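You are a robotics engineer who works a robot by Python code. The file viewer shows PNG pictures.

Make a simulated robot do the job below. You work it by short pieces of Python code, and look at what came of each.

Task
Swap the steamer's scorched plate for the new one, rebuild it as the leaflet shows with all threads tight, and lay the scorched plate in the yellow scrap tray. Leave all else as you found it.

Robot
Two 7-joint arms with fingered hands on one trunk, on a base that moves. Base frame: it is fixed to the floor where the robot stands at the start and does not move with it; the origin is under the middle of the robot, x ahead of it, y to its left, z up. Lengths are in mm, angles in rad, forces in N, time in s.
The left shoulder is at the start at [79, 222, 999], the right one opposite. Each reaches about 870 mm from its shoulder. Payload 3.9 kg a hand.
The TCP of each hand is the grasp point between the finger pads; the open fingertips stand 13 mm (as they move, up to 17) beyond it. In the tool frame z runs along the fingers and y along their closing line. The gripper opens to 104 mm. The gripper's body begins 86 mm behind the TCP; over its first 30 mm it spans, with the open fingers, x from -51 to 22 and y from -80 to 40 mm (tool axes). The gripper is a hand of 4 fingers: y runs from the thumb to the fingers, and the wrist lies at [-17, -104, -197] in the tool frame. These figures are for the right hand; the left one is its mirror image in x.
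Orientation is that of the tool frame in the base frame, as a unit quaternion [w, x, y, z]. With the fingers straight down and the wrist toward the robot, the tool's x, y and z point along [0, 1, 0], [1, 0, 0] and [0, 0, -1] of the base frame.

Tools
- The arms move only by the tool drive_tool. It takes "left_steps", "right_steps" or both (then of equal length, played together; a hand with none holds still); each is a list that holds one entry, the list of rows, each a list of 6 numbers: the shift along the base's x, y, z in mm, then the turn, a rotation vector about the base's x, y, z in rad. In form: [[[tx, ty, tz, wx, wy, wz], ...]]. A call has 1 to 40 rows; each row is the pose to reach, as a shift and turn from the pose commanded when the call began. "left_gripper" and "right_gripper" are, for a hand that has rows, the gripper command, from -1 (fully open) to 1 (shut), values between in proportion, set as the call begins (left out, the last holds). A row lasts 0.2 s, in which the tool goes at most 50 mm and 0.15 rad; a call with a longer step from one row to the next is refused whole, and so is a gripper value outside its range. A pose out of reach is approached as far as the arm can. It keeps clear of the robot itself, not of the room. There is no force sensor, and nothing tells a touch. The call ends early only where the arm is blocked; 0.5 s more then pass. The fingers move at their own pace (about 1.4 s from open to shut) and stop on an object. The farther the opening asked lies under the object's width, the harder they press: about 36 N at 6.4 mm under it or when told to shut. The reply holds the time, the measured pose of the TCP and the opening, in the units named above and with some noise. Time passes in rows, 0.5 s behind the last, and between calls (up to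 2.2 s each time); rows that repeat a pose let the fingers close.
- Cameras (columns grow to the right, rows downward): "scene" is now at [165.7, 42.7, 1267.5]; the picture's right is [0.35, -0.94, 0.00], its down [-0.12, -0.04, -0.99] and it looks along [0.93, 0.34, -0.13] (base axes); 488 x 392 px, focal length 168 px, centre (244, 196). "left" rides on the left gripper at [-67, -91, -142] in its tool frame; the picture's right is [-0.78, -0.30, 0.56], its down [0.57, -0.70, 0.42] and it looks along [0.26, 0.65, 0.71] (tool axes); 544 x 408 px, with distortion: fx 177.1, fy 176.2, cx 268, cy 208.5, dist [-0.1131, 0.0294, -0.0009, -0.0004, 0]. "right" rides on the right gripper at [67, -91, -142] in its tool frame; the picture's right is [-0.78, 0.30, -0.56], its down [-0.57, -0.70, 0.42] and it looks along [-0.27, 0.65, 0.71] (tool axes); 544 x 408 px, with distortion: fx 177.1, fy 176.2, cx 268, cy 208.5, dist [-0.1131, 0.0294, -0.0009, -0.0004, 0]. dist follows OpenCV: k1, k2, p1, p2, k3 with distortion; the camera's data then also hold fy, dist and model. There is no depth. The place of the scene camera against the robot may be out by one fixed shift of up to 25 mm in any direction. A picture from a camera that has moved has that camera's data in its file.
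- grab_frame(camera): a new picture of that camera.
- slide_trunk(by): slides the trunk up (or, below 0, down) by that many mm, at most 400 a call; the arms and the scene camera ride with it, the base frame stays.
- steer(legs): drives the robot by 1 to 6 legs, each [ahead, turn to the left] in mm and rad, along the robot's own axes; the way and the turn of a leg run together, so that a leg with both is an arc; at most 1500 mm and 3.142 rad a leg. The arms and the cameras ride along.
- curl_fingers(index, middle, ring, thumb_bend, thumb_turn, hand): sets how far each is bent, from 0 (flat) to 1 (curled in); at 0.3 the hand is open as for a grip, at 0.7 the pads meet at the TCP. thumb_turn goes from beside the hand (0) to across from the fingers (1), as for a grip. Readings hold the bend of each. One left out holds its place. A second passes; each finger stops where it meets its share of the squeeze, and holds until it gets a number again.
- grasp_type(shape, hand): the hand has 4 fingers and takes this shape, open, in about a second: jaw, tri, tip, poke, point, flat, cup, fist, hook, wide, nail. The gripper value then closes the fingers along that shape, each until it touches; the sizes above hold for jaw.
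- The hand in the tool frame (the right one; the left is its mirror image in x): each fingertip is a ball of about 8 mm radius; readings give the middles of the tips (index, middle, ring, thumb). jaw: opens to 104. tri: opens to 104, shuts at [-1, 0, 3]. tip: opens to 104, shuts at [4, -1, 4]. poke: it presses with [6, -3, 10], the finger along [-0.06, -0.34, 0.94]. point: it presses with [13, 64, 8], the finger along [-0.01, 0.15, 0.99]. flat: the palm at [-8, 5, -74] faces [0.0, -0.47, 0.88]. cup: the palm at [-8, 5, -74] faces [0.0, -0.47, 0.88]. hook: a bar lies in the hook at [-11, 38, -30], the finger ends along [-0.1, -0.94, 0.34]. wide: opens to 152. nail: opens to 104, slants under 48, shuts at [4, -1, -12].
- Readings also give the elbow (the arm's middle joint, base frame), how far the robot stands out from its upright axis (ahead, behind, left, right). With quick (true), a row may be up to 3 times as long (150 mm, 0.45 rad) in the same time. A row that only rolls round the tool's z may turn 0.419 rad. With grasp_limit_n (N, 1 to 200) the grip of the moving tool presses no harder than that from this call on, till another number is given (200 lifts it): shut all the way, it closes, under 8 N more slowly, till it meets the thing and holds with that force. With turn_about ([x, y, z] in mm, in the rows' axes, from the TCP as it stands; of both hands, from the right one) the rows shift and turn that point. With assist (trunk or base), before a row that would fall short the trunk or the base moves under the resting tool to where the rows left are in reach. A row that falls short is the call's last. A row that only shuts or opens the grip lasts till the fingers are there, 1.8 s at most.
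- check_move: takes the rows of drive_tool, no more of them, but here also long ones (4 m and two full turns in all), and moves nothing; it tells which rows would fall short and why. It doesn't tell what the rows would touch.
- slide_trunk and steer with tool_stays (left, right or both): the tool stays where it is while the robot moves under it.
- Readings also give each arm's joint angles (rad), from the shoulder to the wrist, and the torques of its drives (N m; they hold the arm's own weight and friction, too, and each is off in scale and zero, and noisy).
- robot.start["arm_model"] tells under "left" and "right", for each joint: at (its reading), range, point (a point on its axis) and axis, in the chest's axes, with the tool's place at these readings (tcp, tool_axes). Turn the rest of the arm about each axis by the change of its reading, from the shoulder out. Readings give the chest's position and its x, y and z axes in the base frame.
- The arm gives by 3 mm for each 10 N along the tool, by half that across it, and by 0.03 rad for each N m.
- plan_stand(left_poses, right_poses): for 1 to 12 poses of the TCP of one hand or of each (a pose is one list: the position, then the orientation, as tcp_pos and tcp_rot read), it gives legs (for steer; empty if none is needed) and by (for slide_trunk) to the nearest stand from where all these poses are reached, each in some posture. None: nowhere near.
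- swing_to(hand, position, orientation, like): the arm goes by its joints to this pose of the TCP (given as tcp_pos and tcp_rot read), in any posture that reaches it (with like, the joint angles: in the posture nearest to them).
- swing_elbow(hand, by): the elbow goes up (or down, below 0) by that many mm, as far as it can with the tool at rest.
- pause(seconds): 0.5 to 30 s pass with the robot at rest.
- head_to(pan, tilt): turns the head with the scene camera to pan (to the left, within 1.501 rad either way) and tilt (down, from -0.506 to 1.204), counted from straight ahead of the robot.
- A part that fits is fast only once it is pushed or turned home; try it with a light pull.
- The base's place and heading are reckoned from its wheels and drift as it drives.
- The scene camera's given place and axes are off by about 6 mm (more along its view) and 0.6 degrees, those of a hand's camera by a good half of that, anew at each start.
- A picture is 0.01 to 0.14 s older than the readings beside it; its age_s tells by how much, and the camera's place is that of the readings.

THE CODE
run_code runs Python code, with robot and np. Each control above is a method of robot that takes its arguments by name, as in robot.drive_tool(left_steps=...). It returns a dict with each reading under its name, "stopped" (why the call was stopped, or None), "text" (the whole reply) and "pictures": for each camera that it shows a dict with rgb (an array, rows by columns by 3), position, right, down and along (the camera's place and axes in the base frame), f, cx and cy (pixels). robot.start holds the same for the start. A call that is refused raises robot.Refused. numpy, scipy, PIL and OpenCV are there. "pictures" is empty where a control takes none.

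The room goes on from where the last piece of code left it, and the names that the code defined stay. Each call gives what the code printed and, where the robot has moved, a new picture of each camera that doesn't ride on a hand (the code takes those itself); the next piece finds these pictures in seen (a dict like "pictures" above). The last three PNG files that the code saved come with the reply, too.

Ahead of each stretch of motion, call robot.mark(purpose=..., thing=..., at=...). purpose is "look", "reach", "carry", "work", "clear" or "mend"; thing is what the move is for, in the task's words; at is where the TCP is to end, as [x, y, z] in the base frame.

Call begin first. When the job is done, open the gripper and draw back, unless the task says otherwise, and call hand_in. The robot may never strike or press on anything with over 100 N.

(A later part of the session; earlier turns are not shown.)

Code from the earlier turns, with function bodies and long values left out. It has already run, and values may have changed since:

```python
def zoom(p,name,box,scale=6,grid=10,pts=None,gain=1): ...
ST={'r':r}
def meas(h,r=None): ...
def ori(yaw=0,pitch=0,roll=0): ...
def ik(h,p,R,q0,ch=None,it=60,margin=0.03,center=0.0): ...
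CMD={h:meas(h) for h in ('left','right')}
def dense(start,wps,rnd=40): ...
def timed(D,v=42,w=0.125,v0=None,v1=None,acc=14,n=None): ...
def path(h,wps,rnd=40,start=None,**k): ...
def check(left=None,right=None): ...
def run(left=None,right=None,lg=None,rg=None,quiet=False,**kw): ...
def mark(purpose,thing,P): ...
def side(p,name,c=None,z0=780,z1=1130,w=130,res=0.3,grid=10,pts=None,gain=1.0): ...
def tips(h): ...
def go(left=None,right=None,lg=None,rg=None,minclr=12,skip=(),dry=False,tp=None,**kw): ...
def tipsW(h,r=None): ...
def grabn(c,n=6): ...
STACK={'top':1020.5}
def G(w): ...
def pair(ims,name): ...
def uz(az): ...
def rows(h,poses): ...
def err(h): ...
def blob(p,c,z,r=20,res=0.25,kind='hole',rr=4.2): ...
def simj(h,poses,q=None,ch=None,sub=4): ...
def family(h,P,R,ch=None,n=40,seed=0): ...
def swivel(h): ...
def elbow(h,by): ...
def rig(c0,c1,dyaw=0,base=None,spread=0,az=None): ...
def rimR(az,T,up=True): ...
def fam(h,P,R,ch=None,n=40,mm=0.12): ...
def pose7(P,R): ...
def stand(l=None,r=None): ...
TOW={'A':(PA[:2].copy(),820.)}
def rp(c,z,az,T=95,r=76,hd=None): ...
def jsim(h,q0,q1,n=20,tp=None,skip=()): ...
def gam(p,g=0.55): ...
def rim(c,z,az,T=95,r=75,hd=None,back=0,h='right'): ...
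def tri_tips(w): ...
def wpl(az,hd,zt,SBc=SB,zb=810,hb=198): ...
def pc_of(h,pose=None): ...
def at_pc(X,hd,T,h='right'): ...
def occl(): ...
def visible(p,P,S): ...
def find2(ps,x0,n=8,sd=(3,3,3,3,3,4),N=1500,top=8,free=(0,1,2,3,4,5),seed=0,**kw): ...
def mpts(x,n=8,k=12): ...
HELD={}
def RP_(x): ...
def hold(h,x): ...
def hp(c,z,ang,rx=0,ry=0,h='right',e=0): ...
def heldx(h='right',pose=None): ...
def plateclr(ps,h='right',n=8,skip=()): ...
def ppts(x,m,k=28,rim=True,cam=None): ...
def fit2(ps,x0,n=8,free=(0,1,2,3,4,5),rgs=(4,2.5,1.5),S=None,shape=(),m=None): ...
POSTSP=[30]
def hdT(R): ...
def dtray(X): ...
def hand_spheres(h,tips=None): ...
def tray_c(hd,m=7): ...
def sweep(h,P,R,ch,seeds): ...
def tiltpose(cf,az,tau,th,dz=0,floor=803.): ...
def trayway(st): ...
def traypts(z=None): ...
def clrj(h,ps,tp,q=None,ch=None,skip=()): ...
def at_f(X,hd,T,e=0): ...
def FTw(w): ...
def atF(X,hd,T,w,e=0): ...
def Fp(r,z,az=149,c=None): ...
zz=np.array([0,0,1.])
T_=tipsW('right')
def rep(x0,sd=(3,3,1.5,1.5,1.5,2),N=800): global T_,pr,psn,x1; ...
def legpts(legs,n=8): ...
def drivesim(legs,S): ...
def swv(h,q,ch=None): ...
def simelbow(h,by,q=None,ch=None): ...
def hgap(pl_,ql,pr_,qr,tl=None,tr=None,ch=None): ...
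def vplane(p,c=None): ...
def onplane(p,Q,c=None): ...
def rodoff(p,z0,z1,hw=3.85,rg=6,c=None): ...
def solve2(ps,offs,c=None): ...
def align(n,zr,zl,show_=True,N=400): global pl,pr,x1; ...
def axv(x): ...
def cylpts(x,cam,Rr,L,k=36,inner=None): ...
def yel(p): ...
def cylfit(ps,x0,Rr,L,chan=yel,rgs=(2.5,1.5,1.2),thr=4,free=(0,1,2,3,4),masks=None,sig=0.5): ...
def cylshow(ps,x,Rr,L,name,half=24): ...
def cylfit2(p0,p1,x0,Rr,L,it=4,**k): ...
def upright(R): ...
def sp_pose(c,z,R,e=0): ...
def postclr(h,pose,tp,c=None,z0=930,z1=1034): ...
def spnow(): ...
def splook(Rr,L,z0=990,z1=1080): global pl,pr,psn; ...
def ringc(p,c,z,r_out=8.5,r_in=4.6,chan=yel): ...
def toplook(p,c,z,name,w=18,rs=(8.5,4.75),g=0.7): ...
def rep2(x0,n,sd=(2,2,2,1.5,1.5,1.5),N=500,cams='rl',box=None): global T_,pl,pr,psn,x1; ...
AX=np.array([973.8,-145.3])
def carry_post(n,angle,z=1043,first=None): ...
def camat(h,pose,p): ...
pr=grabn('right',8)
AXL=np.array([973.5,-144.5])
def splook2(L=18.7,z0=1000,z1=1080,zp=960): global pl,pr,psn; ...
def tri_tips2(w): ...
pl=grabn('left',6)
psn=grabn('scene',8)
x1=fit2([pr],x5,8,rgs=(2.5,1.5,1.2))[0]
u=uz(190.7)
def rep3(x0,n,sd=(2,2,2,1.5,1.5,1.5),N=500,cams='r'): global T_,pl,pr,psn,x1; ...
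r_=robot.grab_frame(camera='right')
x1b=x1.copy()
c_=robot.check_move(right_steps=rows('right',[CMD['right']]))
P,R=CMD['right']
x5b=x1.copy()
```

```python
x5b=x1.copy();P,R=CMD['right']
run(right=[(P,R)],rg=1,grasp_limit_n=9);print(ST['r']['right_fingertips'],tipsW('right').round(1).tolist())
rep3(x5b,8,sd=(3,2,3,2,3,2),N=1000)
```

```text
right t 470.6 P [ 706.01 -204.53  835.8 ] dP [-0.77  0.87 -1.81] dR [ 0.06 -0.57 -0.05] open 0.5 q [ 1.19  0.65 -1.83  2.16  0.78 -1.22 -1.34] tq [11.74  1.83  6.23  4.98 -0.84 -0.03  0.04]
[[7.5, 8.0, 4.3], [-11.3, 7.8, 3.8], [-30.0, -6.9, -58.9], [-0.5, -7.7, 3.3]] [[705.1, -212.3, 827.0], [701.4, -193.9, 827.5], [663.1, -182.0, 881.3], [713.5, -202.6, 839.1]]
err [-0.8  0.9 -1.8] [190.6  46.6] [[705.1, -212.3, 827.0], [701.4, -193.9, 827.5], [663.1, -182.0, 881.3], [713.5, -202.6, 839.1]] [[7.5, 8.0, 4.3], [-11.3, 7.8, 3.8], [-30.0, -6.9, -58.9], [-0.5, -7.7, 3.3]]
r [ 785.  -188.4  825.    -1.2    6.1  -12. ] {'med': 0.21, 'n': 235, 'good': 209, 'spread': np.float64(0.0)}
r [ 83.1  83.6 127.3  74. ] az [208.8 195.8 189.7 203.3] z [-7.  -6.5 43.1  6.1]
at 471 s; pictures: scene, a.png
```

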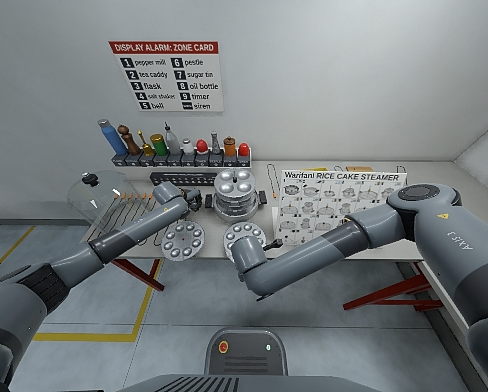

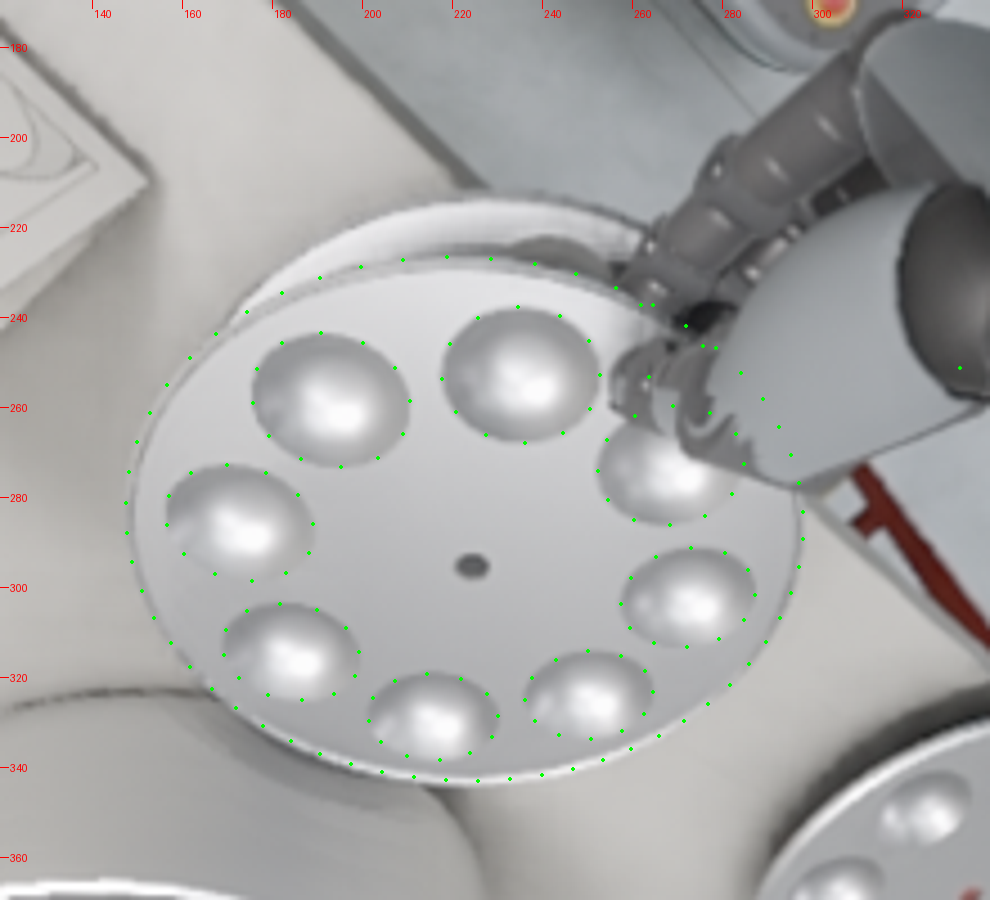

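```python
x5b=x1.copy();X=pc_of('right')
mark('carry','plate 5 of the steamer',at_pc(X+22*u+12*zz,190.7,88)[0])
ps=path('right',[at_pc(X+8*u+3*zz,190.7,64),at_pc(X+22*u+9*zz,190.7,88)],rnd=4,v=10,w=0.1,v0=4,v1=5);print(len(ps))
go(right=ps,tp={'right':tri_tips(3)},skip=('pileB','bench'))
print(ST['r']['right_fingertips'])
rep3(x5b+[-22,-4,6,0,1,0],8,sd=(3,2,5,2,5,2),N=2000)
```

```text
8
sim right 8 err 0.0 margin 0.32 q [ 0.44  0.63 -1.74  1.98 -0.58 -1.4  -1.34] elbow [ 511. -564. 1033.] {}
right t 473.3 P [ 686.12 -207.84  843.3 ] dP [ 1.65  1.78 -0.73] dR [ 0.08 -0.14  0.01] open 0.0 q [ 1.    0.49 -2.2   2.02 -0.24 -1.57 -0.86] tq [10.24  1.14  4.76  5.87 -1.3  -0.58 -0.01]
[[7.0, 6.0, 3.8], [-11.9, 7.2, 3.6], [-29.5, -4.9, -64.3], [-1.0, -7.7, 3.0]]
err [ 1.7  1.8 -0.7] [190.7  88.2] [[691.0, -214.0, 837.2], [687.2, -195.5, 836.0], [617.6, -190.8, 850.3], [689.1, -206.3, 850.9]] [[7.0, 6.0, 3.8], [-11.9, 7.2, 3.6], [-29.5, -4.9, -64.3], [-1.0, -7.7, 3.0]]
r [ 778.1 -192.2  826.1   -0.9    9.5  -15.6] {'med': 0.35, 'n': 189, 'good': 129, 'spread': np.float64(2.1)}
r [ 90.4  91.3 162.2  92.9] az [209.7 197.8 195.2 204.5] z [-3.8 -5.3 -2.6  9.6]
at 473 s; pictures: scene, a.png
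```

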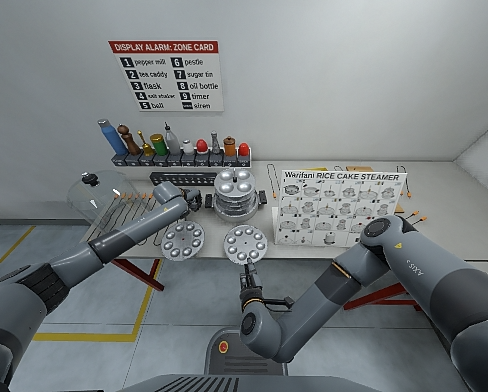

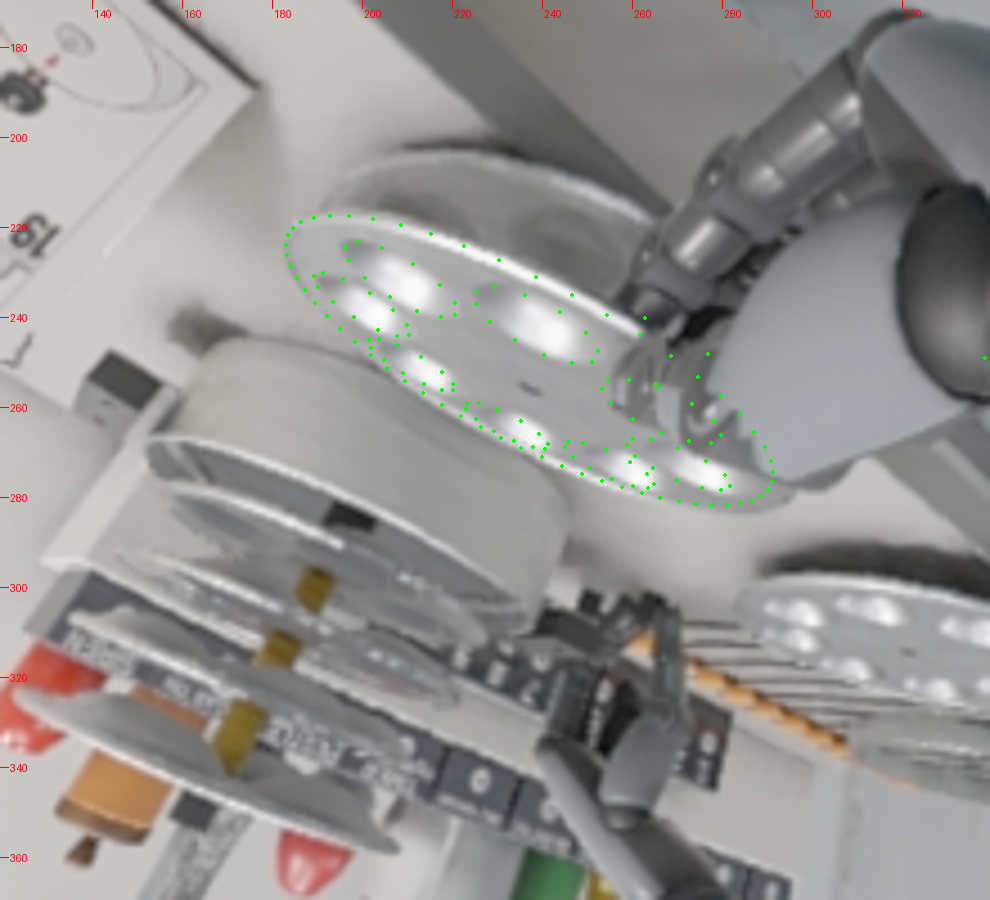

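```python
rep3([764,-192,831,-1,9,-12],8,sd=(3,2,3,2,3,2),N=2000,cams='rs')
zoom(gam(psn),'b.png',(215,215,285,285),12,10,pts=np.r_[mpts(x1,8),T_])
```

```text
err [ 1.7  1.8 -0.7] [190.7  88.2] [[691.0, -214.0, 837.2], [687.2, -195.5, 836.0], [617.6, -190.8, 850.3], [689.1, -206.3, 850.9]] [[7.0, 6.0, 3.8], [-11.9, 7.2, 3.6], [-29.5, -4.9, -64.3], [-1.0, -7.7, 3.0]]
rs [ 763.9 -194.5  831.8   -1.5    9.6  -12.7] {'med': 0.3, 'n': 419, 'good': 295}
r [ 75.3  76.3 147.3  77.8] az [207.9 193.6 191.5 201.8] z [-7.4 -8.7 -6.1  6. ]
at 473 s; pictures: a.png, b.png
```

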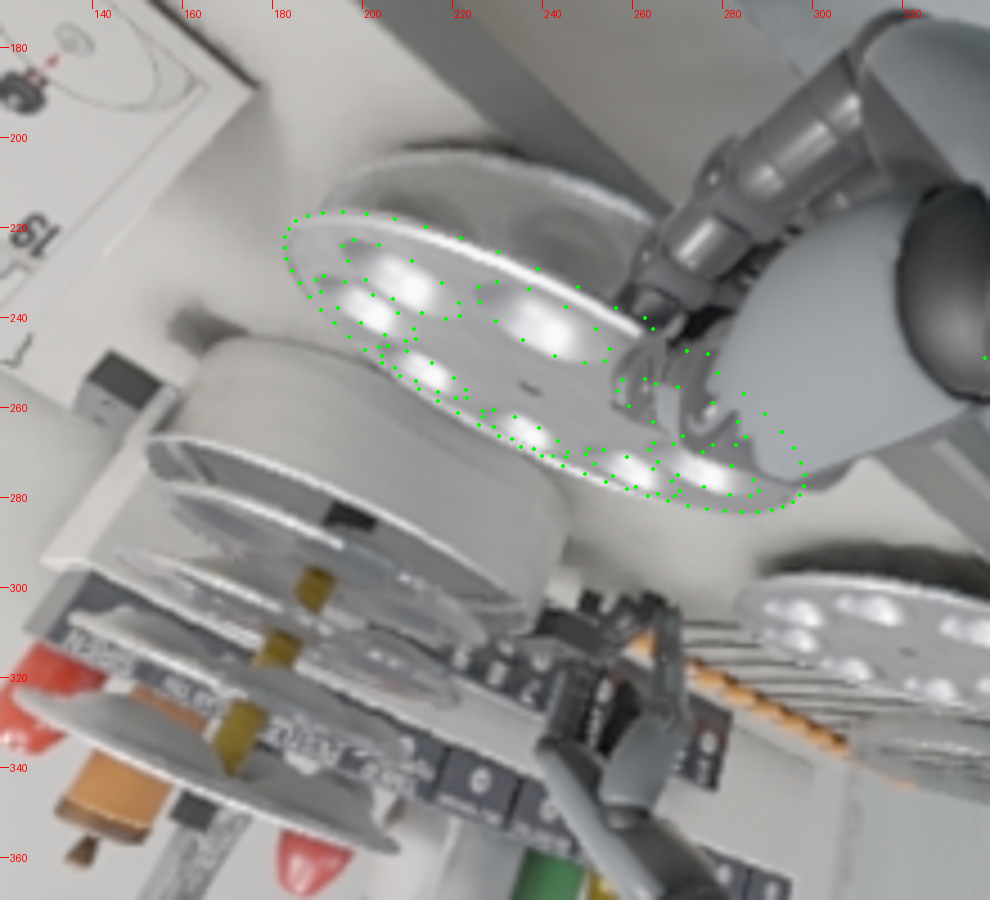

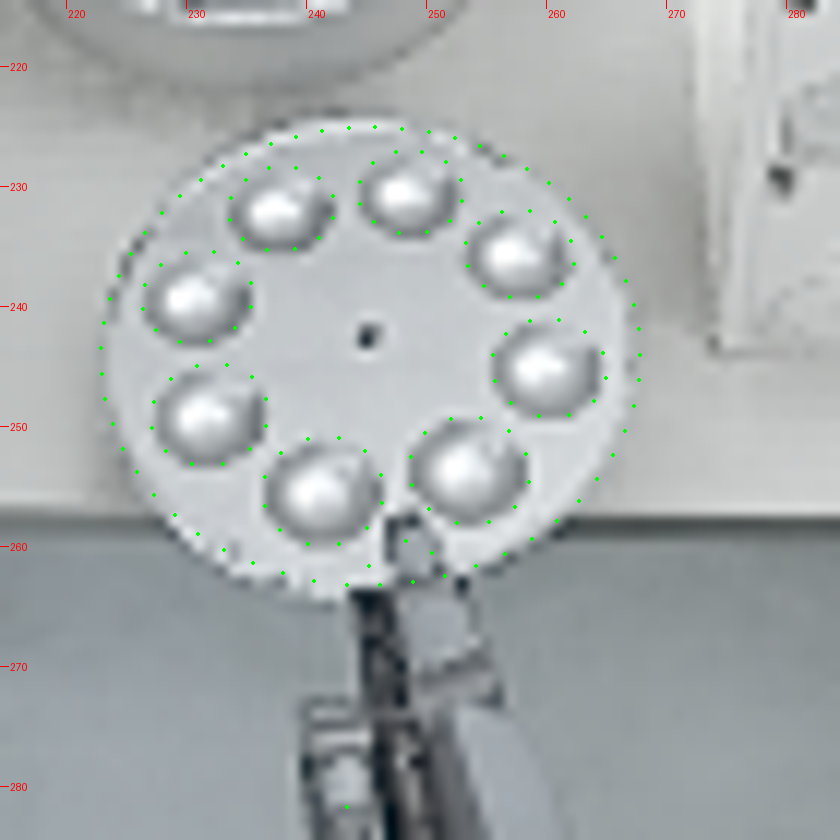

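```python
Pl,Rl=meas('left');SPC=dict(p=Rl.T@(np.array([943.3,38.5,810.0])-Pl),w=Rl.T@zz);print(SPC);REF=pl
P,R=CMD['right']
run(right=[(P+1*zz,R),(P+4*zz,R),(P+9*zz,R),(P+14*zz,R)],rg=1,grasp_limit_n=36)
rep3(x1+[0,0,17,0,-3,0],8,sd=(3,2,5,3,5,2),N=2000,cams='rs')
hold('right',x1);print(HELD['right'][0].round(1))
TOW['B']=(np.array([769.5,-192]),811.);PARKED={1};STACK['top']=960;POSTSP[0]=20
ps=carry_post(8,6.)
LW3=(np.array([935,18,1022.]),ori(-45))
P,R=CMD['left'];pls=timed(dense(CMD['left'],[(P+[0,3,70],R),LW3],40),v=30,v0=6,n=len(ps))
Ql=clrj('left',pls,tips('left'));Q,_=simj('right',ps);print([hgap(pls[i],Ql[i],ps[i],Q[i])[0] for i in range(len(ps))])
```

```text
{'p': array([ 0.52, -0.49,  7.8 ]), 'w': array([ 0., -0., -1.])}
right t 474.5 P [ 686.01 -208.79  857.9 ] dP [ 1.55  0.83 -0.13] dR [-0.02 -0.01  0.01] open 0.0 q [ 1.02  0.51 -2.18  2.07 -0.23 -1.59 -0.88] tq [10.09  0.94  4.77  5.96 -1.46 -0.79 -0.01]
err [ 1.5  0.8 -0.1] [190.7  88. ] [[690.8, -215.0, 851.8], [686.5, -197.4, 852.4], [617.6, -191.7, 865.0], [688.0, -207.7, 863.5]] [[7.0, 6.0, 3.8], [-11.1, 5.4, 2.8], [-29.5, -4.9, -64.3], [-0.7, -5.7, 2.0]]
rs [ 761.  -196.   853.9    0.2    7.3  -14.3] {'med': 0.29, 'n': 453, 'good': 302, 'spread': np.float64(0.0)}
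r [ 71.9  73.7 143.8  74.5] az [209.7 195.4 192.6 203.3] z [-10.9 -10.8  -7.1   0.4]
[ 1.3  1.4 76.2]
least-motion 0.2 [ 1.53  0.93 -2.01  2.05 -0.08 -0.77 -1.16] {'bench': (59, 1, 0), 'stack': (41, 14, 11), 'pileB': (35, 8, 0)}
plate {'leaflet': (58, 0), 'stack': (26, 1), 'post': (8, 9)}
12 0.08 (121, 32, 14) (211.05211448886436, 95.09601883031218) every row is in reach
right fi
least-motion 0.1 [ 0.76  1.11 -0.68  1.77  1.39 -1.05 -0.12] {'bench': (15, 0, 0), 'pot': (16, 2, 0), 'pileA': (52, 19, 0), 'sp': (26, 7, 0)}
[216, 207, 198, 189, 178, 169, 165, 167, 173, 164, 152, 153]
at 475 s; pictures: scene, a.png
```

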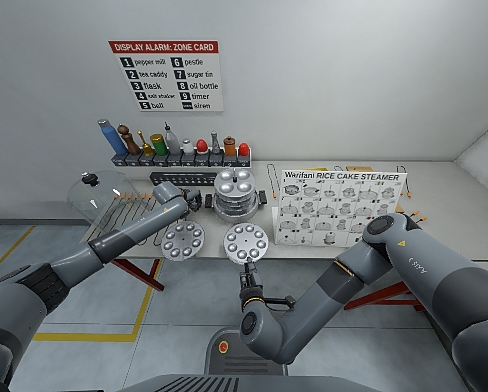

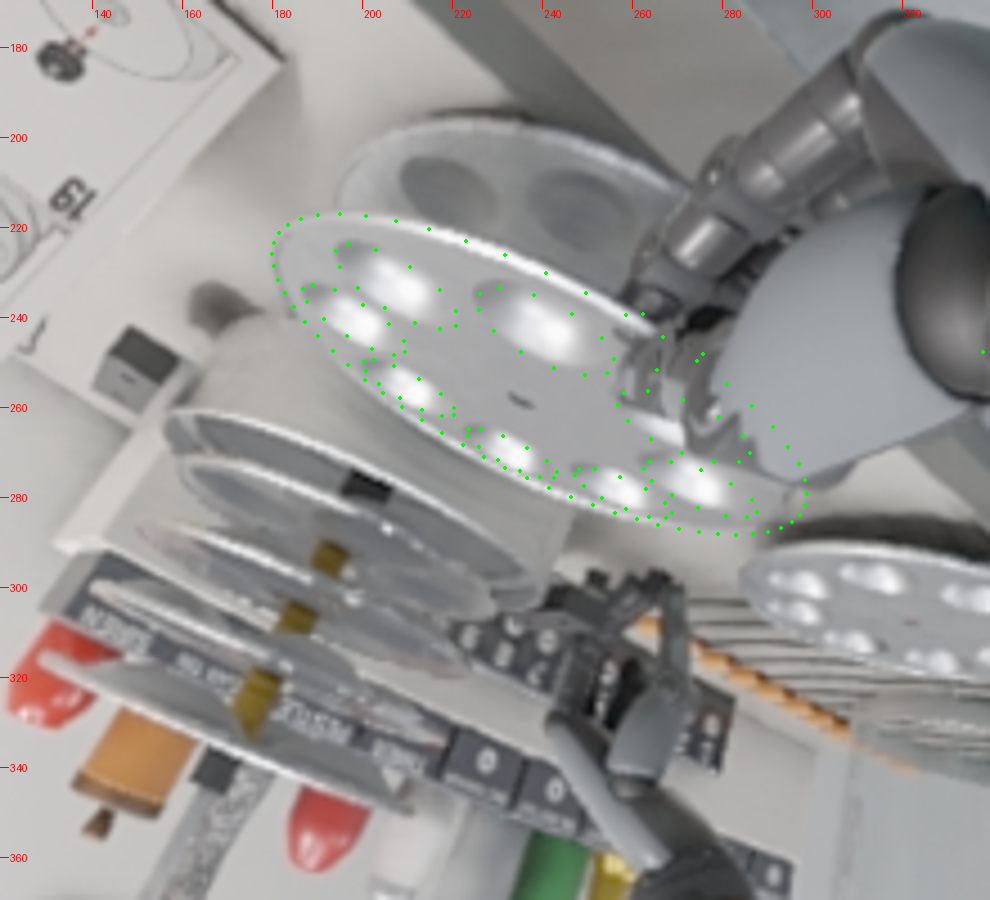

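```python
def fingerfix(x):
    "slide the fitted plate along the right camera's ray till it lies between the pads"
    T=tipsW('right');m=((T[0]+T[1])/2+T[3])/2;n=RP_(x)[:,2];d=x[:3]-pr['position'];d/=np.linalg.norm(d)
    s=((m-x[:3])@n+0.6)/(d@n);y=x.copy();y[:3]+=s*d;return y,s
y,s=fingerfix(x1);print(y.round(1),s)
y[:3]=x1[:3]+(y[:3]-x1[:3])*min(1,7/abs(s));hold('right',y);print(HELD['right'][0].round(1))
ps=carry_post(8,6.,z=1045)
pls=timed(dense(CMD['left'],[(P+[0,3,70],R),LW3],40),v=30,v0=6,n=len(ps))
assert 'every row' in check(left=pls,right=ps)
mark('carry','plate 5 of the steamer',hp(AX,980,6)[0])
run(left=pls,right=ps)
d=align(8,(982,998),(982,990),N=1500)
```

```text
[ 773.7 -189.1  847.6    0.2    7.3  -14.3] 15.751237512517491
[-0.6  4.  82.4]
least-motion 0.2 [ 1.55  0.95 -2.02  2.08 -0.08 -0.78 -1.15] {'bench': (58, 1, 0), 'stack': (47, 14, 11), 'pileB': (35, 8, 0)}
plate {'leaflet': (58, 0), 'stack': (25, 1), 'post': (10, 9)}
12 0.06 (126, 32, 14) (211.05211448886436, 95.09601883031218) every row is in reach
right fi
left t 477.5 P [ 935.36   19.22 1022.6 ] dP [0.36 1.22 0.6 ] dR [ 0.27 -0.18 -0.32] open 9.7 q [ 0.76  1.11 -0.69  1.78  1.4  -1.04 -0.13] tq [15.77  7.59 11.45  2.82 -0.98  0.44  0.1 ]
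right t 477.5 P [ 903.74 -185.75 1040.  ] dP [ 0.27  2.49 -1.64] dR [-0.12  0.02 -0.21] open 0.0 q [ 1.53  0.94 -2.01  2.07 -0.08 -0.79 -1.16] tq [15.8   4.62  7.69  1.89 -0.89 -0.54 -0.07]
plate [ 973.3 -145.3 1043.4    0.    -1.6    6.5] {'med': 0.35, 'n': 418, 'good': 279, 'spread': np.float64(0.1)}
right hole 0.09 1043.7 post -0.65 {'med': 0.3, 'n': 180, 'good': 126}
left hole 0.34 1042.9 post 5.35 {'med': 0.32, 'n': 248, 'good': 169}
shift needed [-3.94 -3.1 ]
at 477 s; pictures: scene, a.png
```

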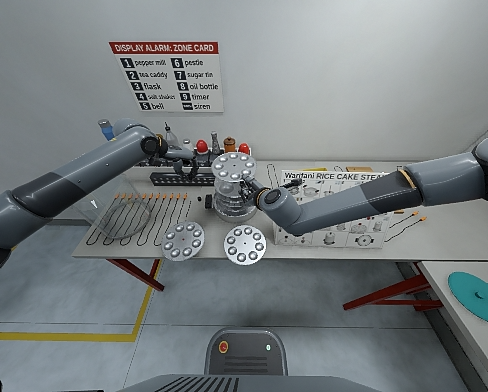

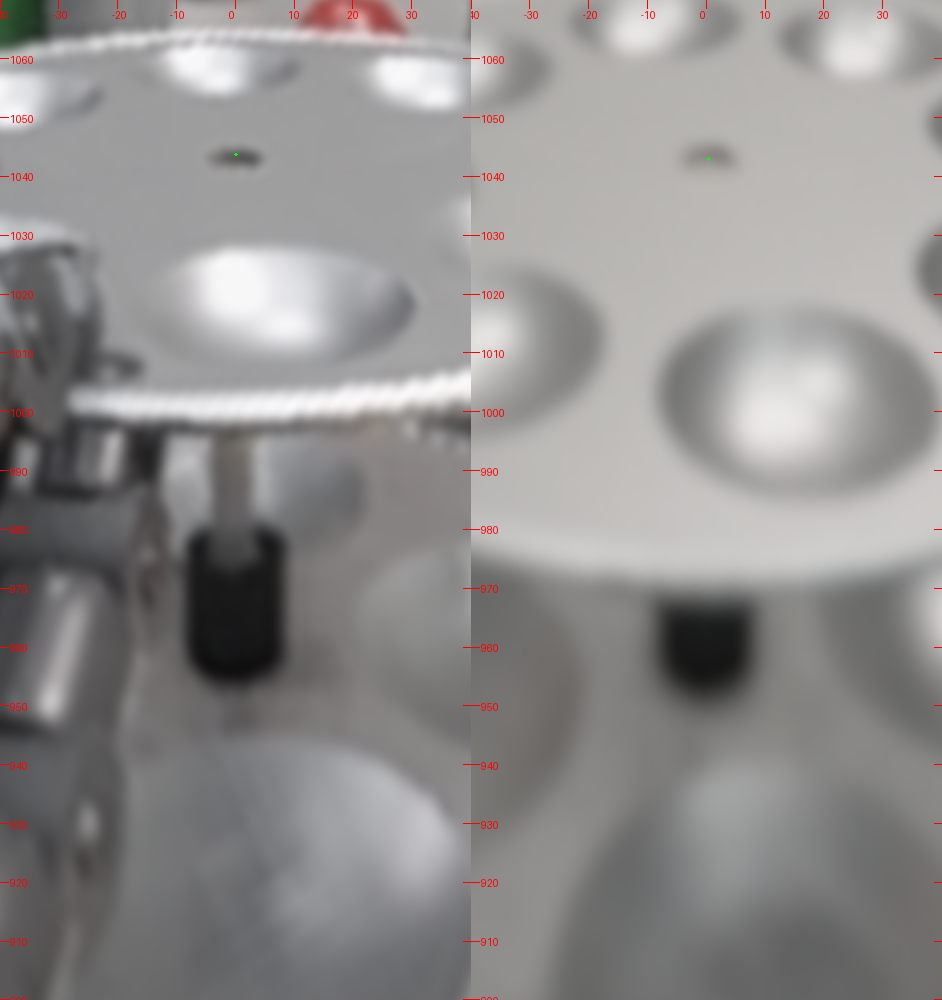

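```python
hold('right',x1)
P,R=CMD['right'];dd=np.array([-0.1,0.5,0])
run(right=[(P+dd-4*zz,R),(P+dd-8*zz,R),(P+dd-11*zz,R),(P+dd-14*zz,R)])
def postlook(n,z0=950,z1=1070):
    global pr,pl,x1
    pr=grabn('right',10);pl=grabn('left',10)
    x1,inf=find2([pr,pl],heldx()+[0,0,2,0,-1.5,0],n,sd=(2,2,3,2.5,3,2),N=1500,top=5);print(x1.round(1),inf,'by hand',heldx().round(1))
    pair([side(gam(p,0.8),None,c=AX,z0=z0,z1=z1,w=40,res=0.14,pts=[x1[:3]]) for p in (pr,pl)],'a.png')
postlook(8)
```

```text
right t 478.5 P [ 904.74 -186.21 1025.9 ] dP [ 1.37  1.53 -1.74] dR [-0.06 -0.15 -0.13] open 0.0 q [ 1.49  0.92 -2.01  2.03 -0.13 -0.79 -1.14] tq [14.74  3.53  7.54  1.69 -0.82 -0.47  0.04]
[ 973.5 -147.  1035.     4.1   -5.     6.3] {'med': 0.34, 'n': 458, 'good': 316, 'spread': np.float64(0.1)} by hand [ 974.3 -145.6 1029.6    0.1   -1.8    6.6]
at 479 s; pictures: scene, a.png
```

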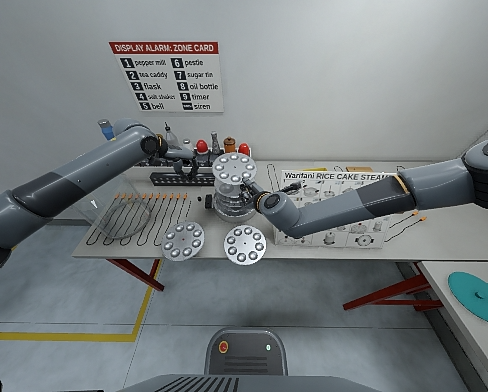

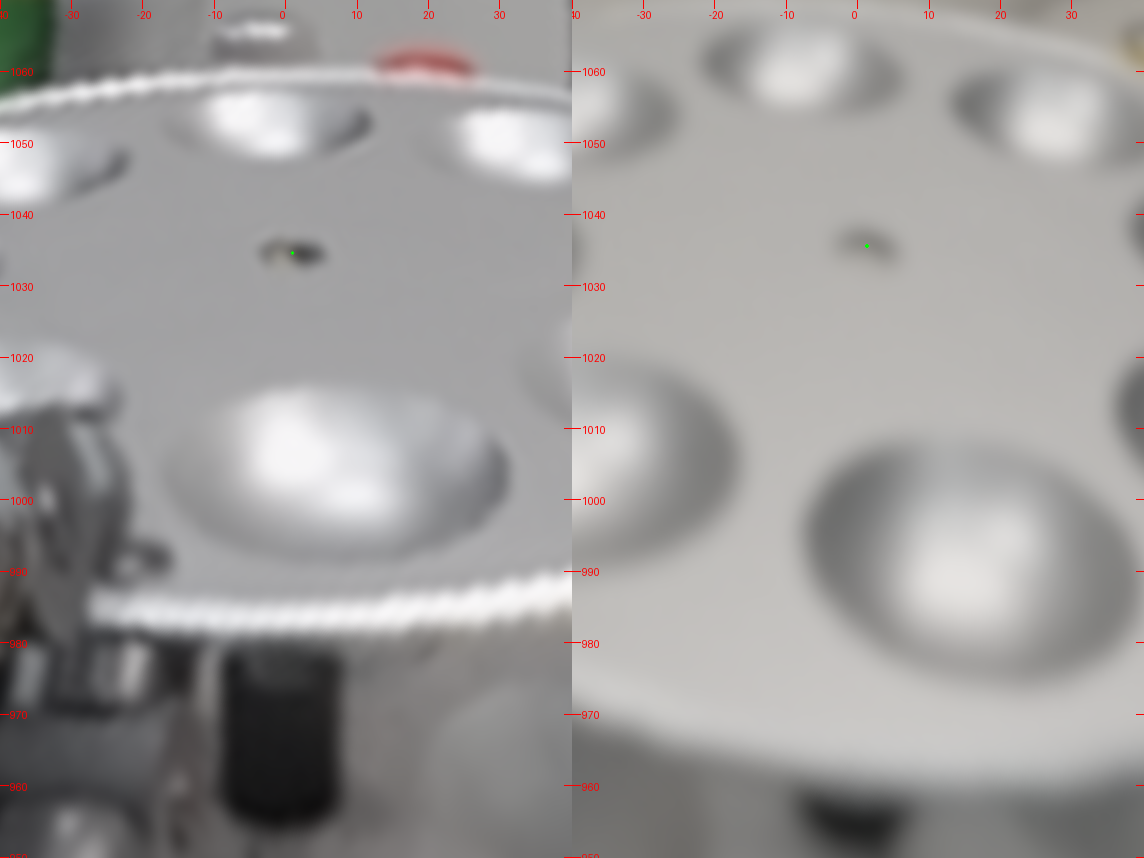

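```python
P,R=CMD['right']
run(right=[(P+[-0.2,1.3,0],R),(P+[-0.4,2.6,0],R)])
postlook(8)
```

```text
right t 479.2 P [ 904.12 -183.95 1026.2 ] dP [ 1.16  1.19 -1.44] dR [-0.   -0.09 -0.21] open 0.0 q [ 1.49  0.92 -2.01  2.04 -0.12 -0.79 -1.14] tq [15.5   3.27  7.56  1.89 -0.77 -0.43 -0.09]
[ 974.4 -146.1 1036.3    4.2   -5.     5.6] {'med': 0.44, 'n': 406, 'good': 230, 'spread': np.float64(0.6)} by hand [ 973.7 -143.5 1029.8    0.2   -1.7    6.5]
at 479 s; pictures: scene, a.png
```

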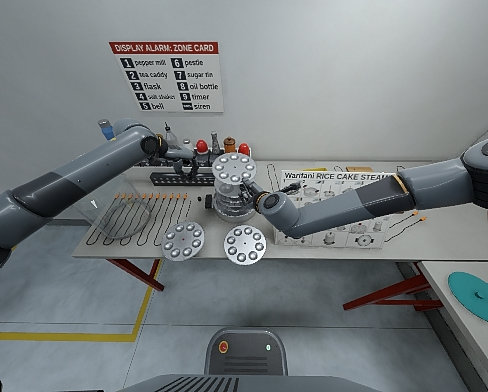

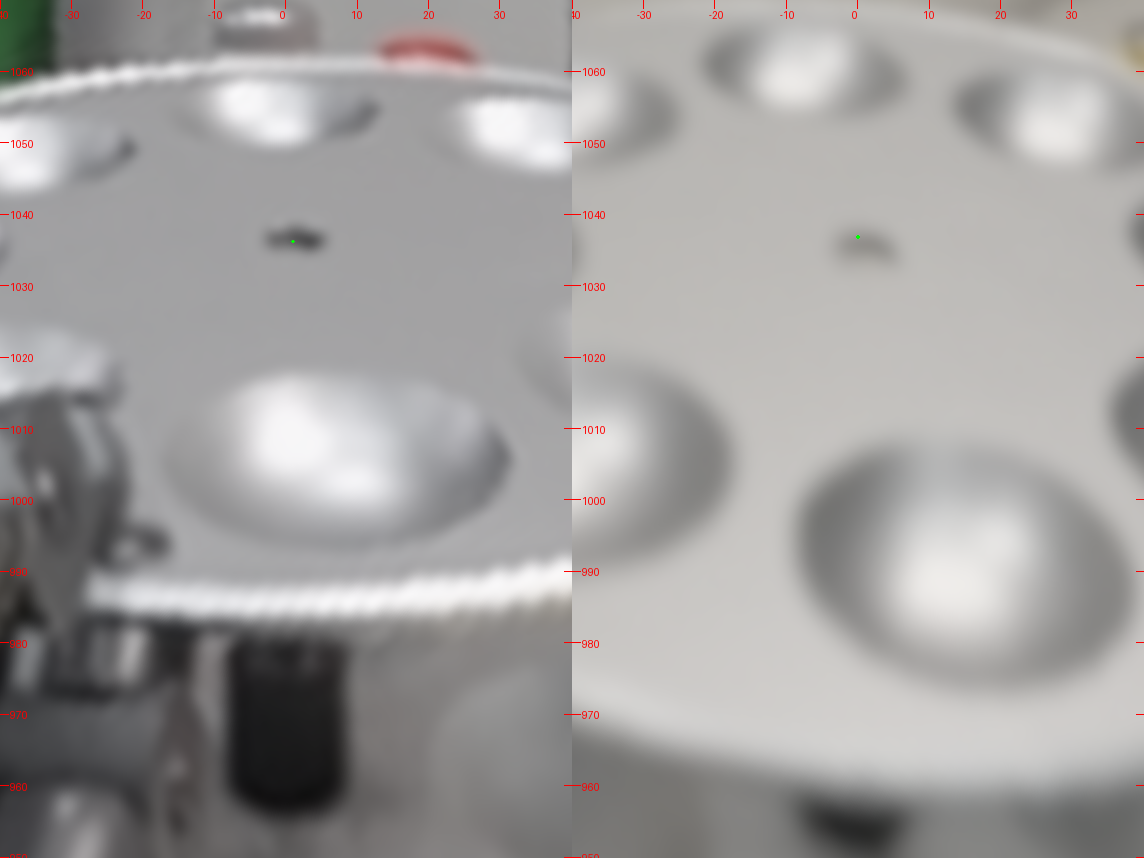

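```python
P,R=CMD['right']
run(right=[(P+[0,0.4,3],R),(P+[0,0.8,5],R)])
postlook(8)
```

```text
right t 480.1 P [ 903.39 -184.82 1031.1 ] dP [ 0.43 -0.49 -1.54] dR [-0.06 -0.15 -0.13] open 0.0 q [ 1.51  0.92 -2.01  2.04 -0.1  -0.79 -1.15] tq [15.97  3.4   8.16  1.52 -0.91 -0.42 -0.06]
[ 974.3 -145.  1036.2    2.8   -3.1    6.1] {'med': 0.37, 'n': 438, 'good': 285, 'spread': np.float64(0.1)} by hand [ 972.9 -144.2 1034.8    0.1   -1.8    6.6]
at 480 s; pictures: scene, a.png
```

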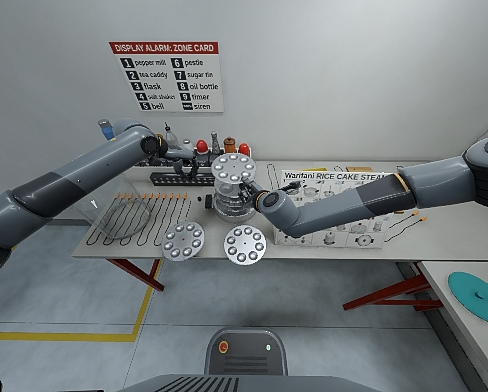

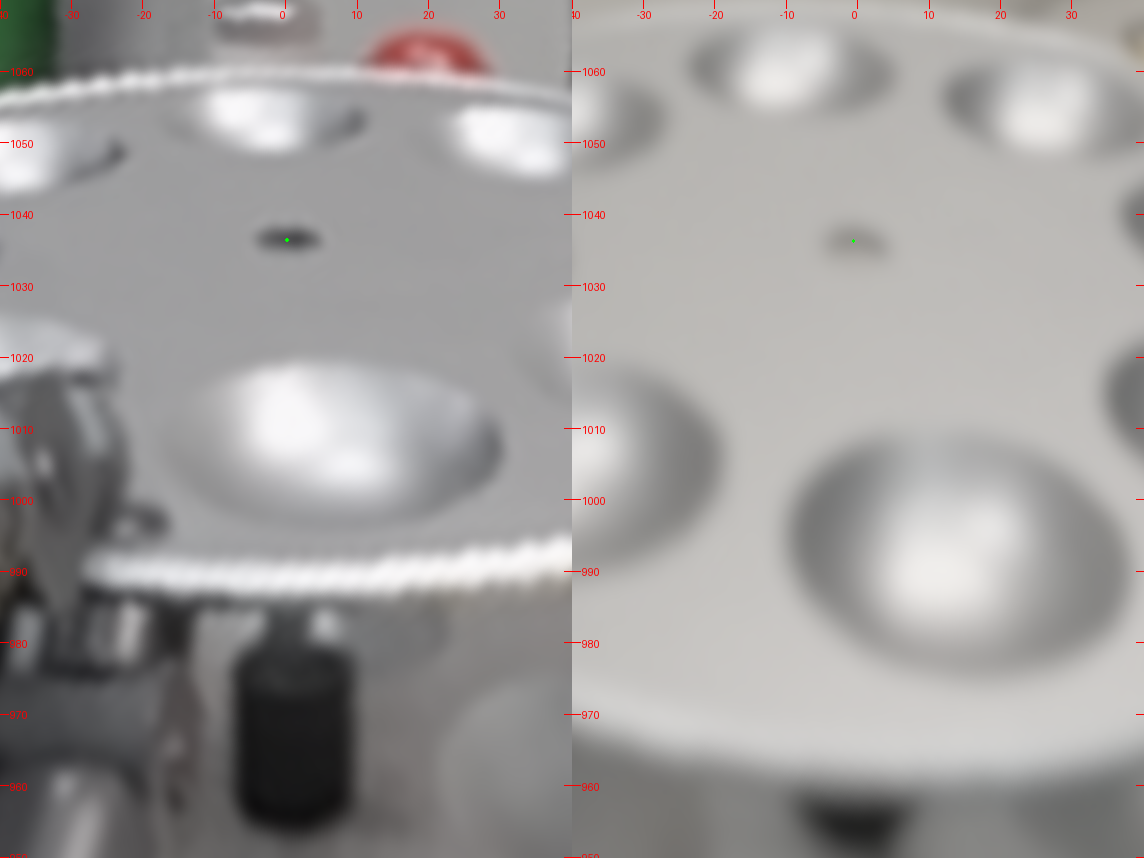

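```python
hold('right',x1)
P,R=CMD['right']
run(right=[(P+[0,-0.2,-2.5],R),(P+[0,-0.4,-5],R),(P+[0,-0.5,-8],R)])
postlook(8)
```

```text
right t 481.1 P [ 902.99 -183.54 1025.  ] dP [0.03 1.3  0.36] dR [-0.06 -0.15 -0.13] open 0.0 q [ 1.49  0.91 -2.01  2.03 -0.12 -0.79 -1.14] tq [15.02  3.72  7.91  1.93 -0.91 -0.55 -0.05]
[ 972.8 -143.6 1031.6    3.2   -3.2    6.5] {'med': 0.44, 'n': 408, 'good': 229, 'spread': np.float64(0.2)} by hand [ 973.9 -143.7 1030.1    2.8   -3.1    6.1]
at 481 s; pictures: scene, a.png
```

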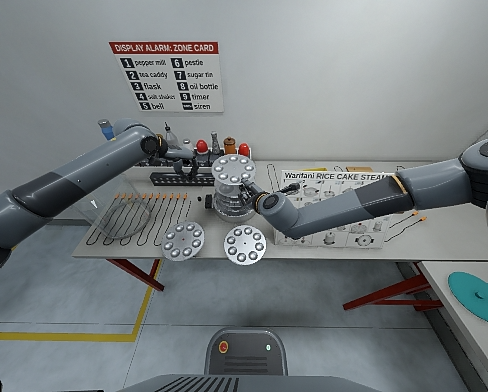

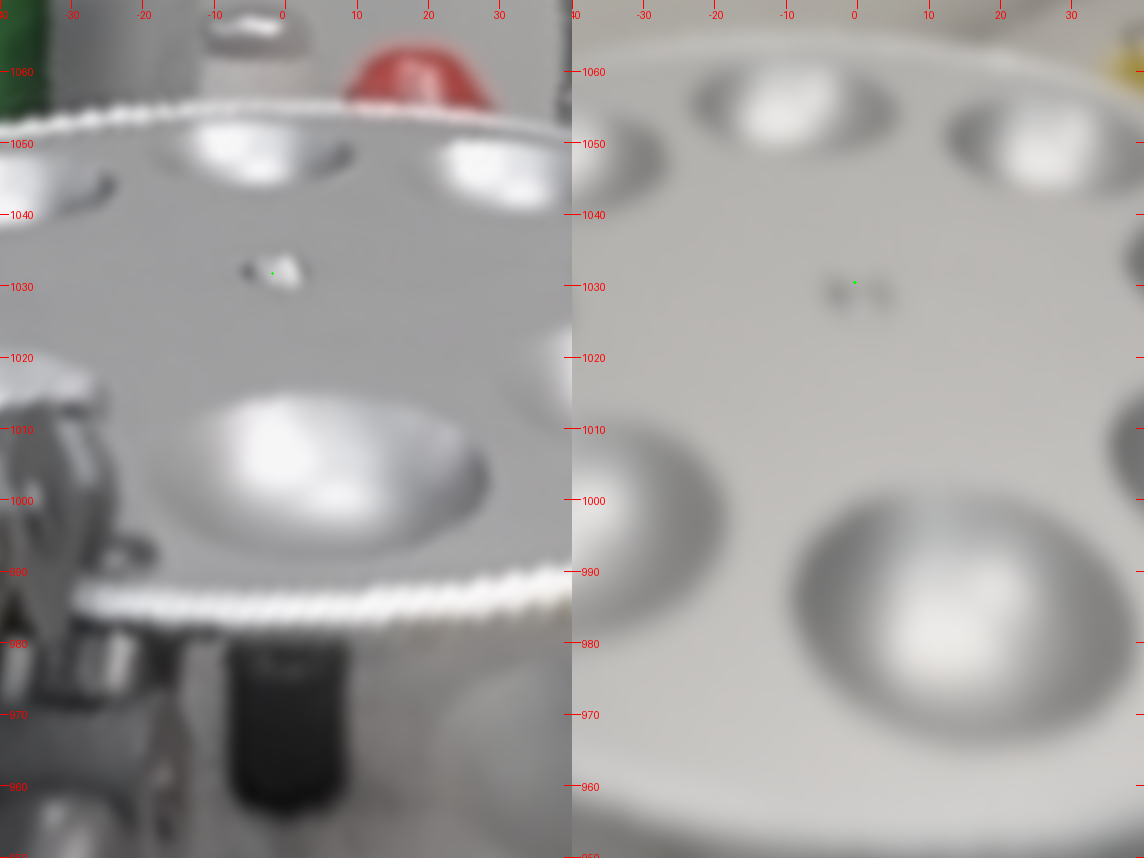

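```python
y=x1.copy();y[2]=1030.8;hold('right',y);e=err('right')
c_=x1[:2]+[0.7,-0.8]
ps=path('right',[hp(c_,1015,6.2,0.8,-0.8,e=e),hp(c_,990,6.2,e=e)],rnd=6,v=12,v0=4,v1=4,acc=5);print(len(ps),hdT(ps[-1][1]))
Q=clrj('right',ps,tri_tips(3));assert 'every row' in check(right=ps)
run(right=ps)
def seat8(zs,T1=68):
    X=pc_of('right');hd,T=hdT(CMD['right'][1]);e=err('right');Xs=np.r_[X[:2],zs+1.5-e[2]]
    ps=path('right',[at_pc(X+(Xs-X)*0.3,hd,T+(T1-T)*0.5),at_pc(Xs,hd,T1)],rnd=3,v=8,w=0.08,v0=4,v1=3)
    print(X.round(1),Xs.round(1),len(ps));Q=clrj('right',ps,tri_tips(3),skip=('stack',));assert 'every row' in check(right=ps)
    run(right=ps,rg=1,grasp_limit_n=4)
    return Xs,hd
Xs,hd=seat8(980)
rep3([*AX,980,0,2,6],8,sd=(1.5,1.5,2,2,3,2),N=1000,cams='rl')
zoom(gam(pl),'b.png',(240,110,400,250),6,20,pts=mpts(x1,8))
```

```text
4 (210.8017529678059, 90.78766940647853)
least-motion 0.0 [ 1.48  0.86 -2.04  1.98 -0.06 -0.78 -1.17] {'stack': (6, 7, 3)}
right t 482.2 P [ 903.04 -185.1   990.8 ] dP [-0.34  0.46  0.8 ] dR [ 0.08 -0.17 -0.23] open 0.0 q [ 1.48  0.85 -2.04  1.98 -0.06 -0.79 -1.18] tq [15.5   4.14  7.71  1.69 -0.82 -0.66 -0.01]
[ 906.  -182.8  990.5] [ 906.  -182.8  980.7] 6
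least-motion 0.1 [ 1.87  0.75 -2.2   2.    0.78 -0.54 -1.5 ] {'leaflet': (58, 32, 5), 'post': (59, 18, 5)}
right t 484.0 P [ 903.96 -184.54  980.8 ] dP [ 0.53  0.97 -0.82] dR [ 0.08 -0.08 -0.41] open 0.0 q [ 1.88  0.74 -2.21  2.    0.78 -0.53 -1.48] tq [15.99  3.92  5.94 -1.04 -0.5  -0.1  -0.02]
err [ 0.5  1.  -0.8] [210.4  68.1] [[908.2, -189.6, 972.7], [899.1, -175.1, 972.6], [840.1, -187.6, 1009.5], [909.1, -181.7, 986.8]] [[6.5, 7.1, 4.0], [-10.6, 7.4, 3.6], [-29.7, -5.5, -63.2], [0.2, -7.8, 3.2]]
rl [ 974.2 -145.4  978.6    0.2    0.2    6.5] {'med': 0.3, 'n': 488, 'good': 368}
r [ 79.5  80.8 140.6  74.6] az [207.4 195.1 190.9 202.7] z [-6.  -6.2 30.5  8.1]
at 484 s; pictures: scene, a.png, b.png
```

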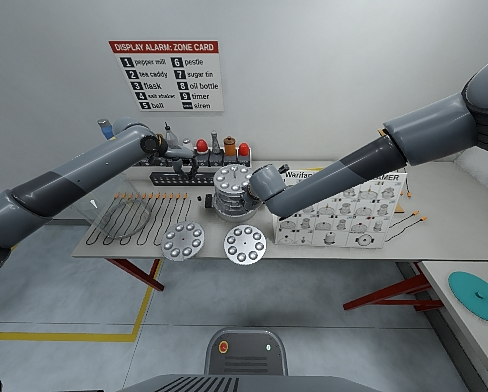

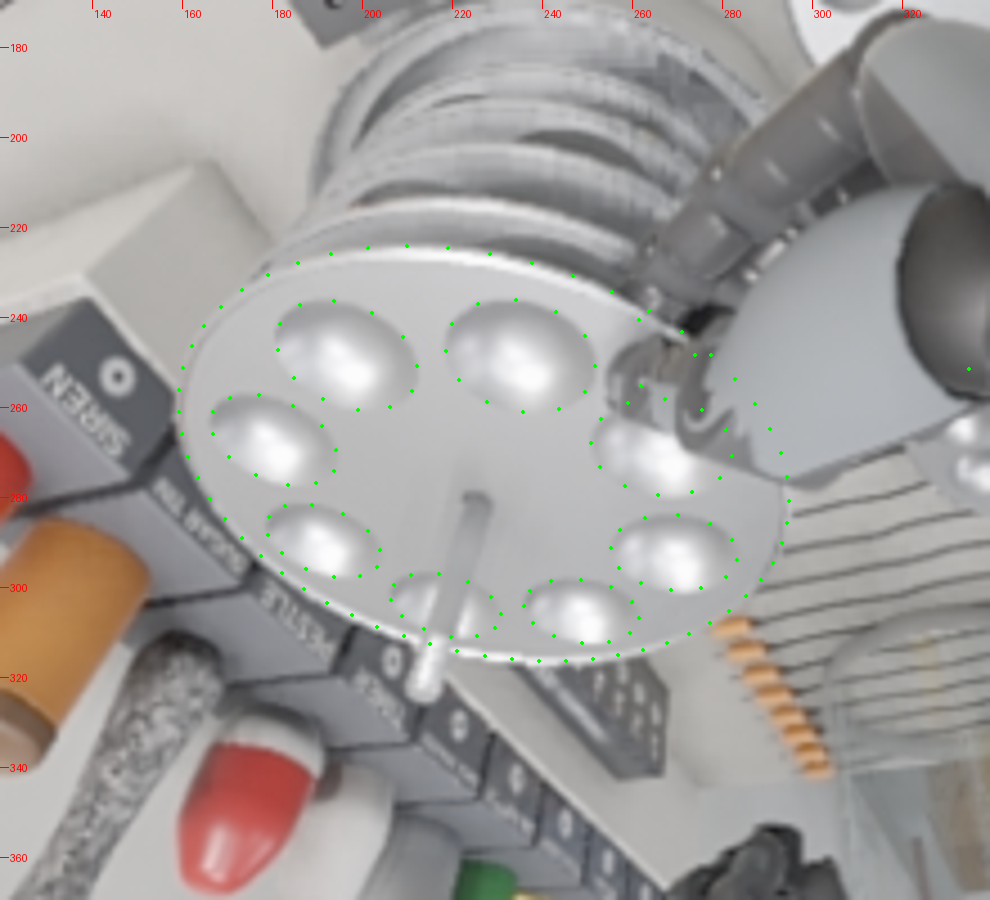

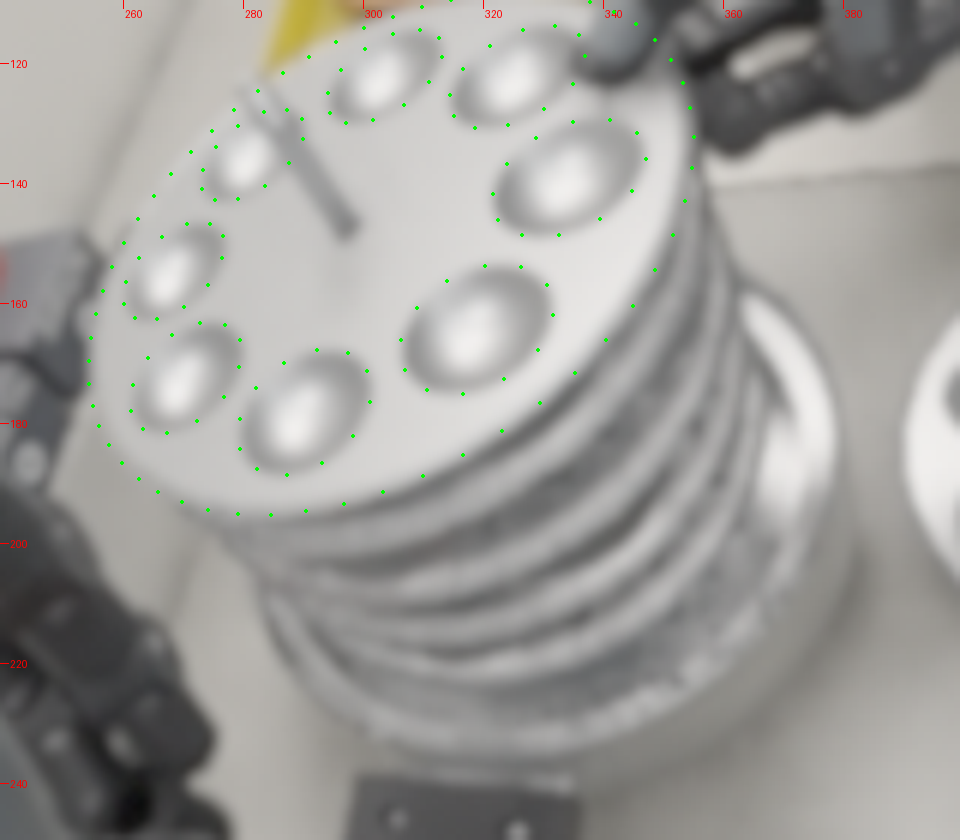

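```python
def release8(Xs,hd,T1=68,back=52,hd2=None):
    u=uz(hd);hd2=hd2 or hd
    W_=at_pc(Xs+back*u+4*zz,hd2,80)
    mark('clear','plate of the steamer',W_[0])
    run(right=[at_pc(Xs+1.5*zz,hd,T1),at_pc(Xs+2.5*zz+1*u,hd,T1),at_pc(Xs+2.5*zz+2*u,hd,T1)],rg=G(11),grasp_limit_n=10);print(ST['r']['right_fingertips'])
    return dense(CMD['right'],[at_pc(Xs+2.5*zz+22*u,hd,T1+1),W_],8)
b_=release8(Xs,hd,hd2=206)
STACK['top']=980;POSTSP[0]=0
R=ori(-85)
a_=dense(CMD['left'],[sp_pose((955,-60),1066,ori(-68)),sp_pose(AXL,1062,R)+(10,),sp_pose(AXL,1048,R)],30)
pls=timed(a_,v=30,v0=8,v1=5);ps=timed(b_,v=14,v0=5,v1=6);print(len(pls),len(ps));N=max(len(pls),len(ps));ps+=[ps[-1]]*(N-len(ps));pls=[CMD['left']]*(N-len(pls))+pls
Ql=clrj('left',pls,tips('left'));Q=clrj('right',ps,tri_tips(11));gs=[hgap(pls[i],Ql[i],ps[i],Q[i])[0] for i in range(N)];print(gs)
pz=sp_pose(AXL,988,R);print(hgap(pz,ik('left',*pz,Ql[-1])[0],ps[-1],Q[-1]))
assert min(gs)>30 and 'every row' in check(left=pls,right=ps)
mark('carry','black spacer',sp_pose(AXL,988,R)[0])
run(left=pls,right=ps)
x=splook2(zp=980)
```

```text
right t 485.1 P [ 902.65 -185.47  982.2 ] dP [ 0.94  1.05 -1.92] dR [ 0.08 -0.08 -0.41] open 9.1 q [ 1.89  0.75 -2.21  2.01  0.78 -0.53 -1.48] tq [15.23  4.37  6.15 -0.76 -0.65 -0.03  0.02]
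[[7.7, 13.5, 5.0], [-11.3, 13.0, 4.5], [-29.5, -7.2, -57.8], [0.3, -13.5, 2.9]]
8 4
least-motion 0.1 [ 1.19  0.61 -0.78  1.21  1.65 -1.36 -0.8 ] {'post': (14, 0, 7)}
least-motion 0.2 [ 1.65  0.91 -2.15  2.19  0.22 -0.82 -1.17] {'stack': (3, 0, 0)}
[171, 166, 164, 159, 143, 129, 119, 114]
(97, 2, 18)
left t 487.3 P [ 973.63 -144.65 1054.6 ] dP [ 0.61  0.38 -1.2 ] dR [ 0.23 -0.04 -0.09] open 5.0 q [ 1.19  0.61 -0.79  1.21  1.65 -1.36 -0.8 ] tq [20.39  5.19  9.43  4.45 -0.39  0.31  0.12]
right t 487.3 P [ 862.76 -211.29  984.3 ] dP [ 4.31  0.66 -0.55] dR [ 0.02  0.02 -0.13] open 11.4 q [ 1.65  0.91 -2.15  2.18  0.22 -0.81 -1.18] tq [14.06  3.83  6.29  1.47 -0.82 -0.28 -0.01]
by hand [ 974.1 -144.1 1046.8    0.2    0. ] [[-7.3, 6.9, 3.6], [11.2, 11.6, 5.3], [30.1, -3.5, -64.3], [-0.2, -10.8, 1.5]]
[ 0.69 -0.73  0.  ] [-0.73 -0.68  0.  ]
at 487 s; pictures: scene, a.png, t.png
```

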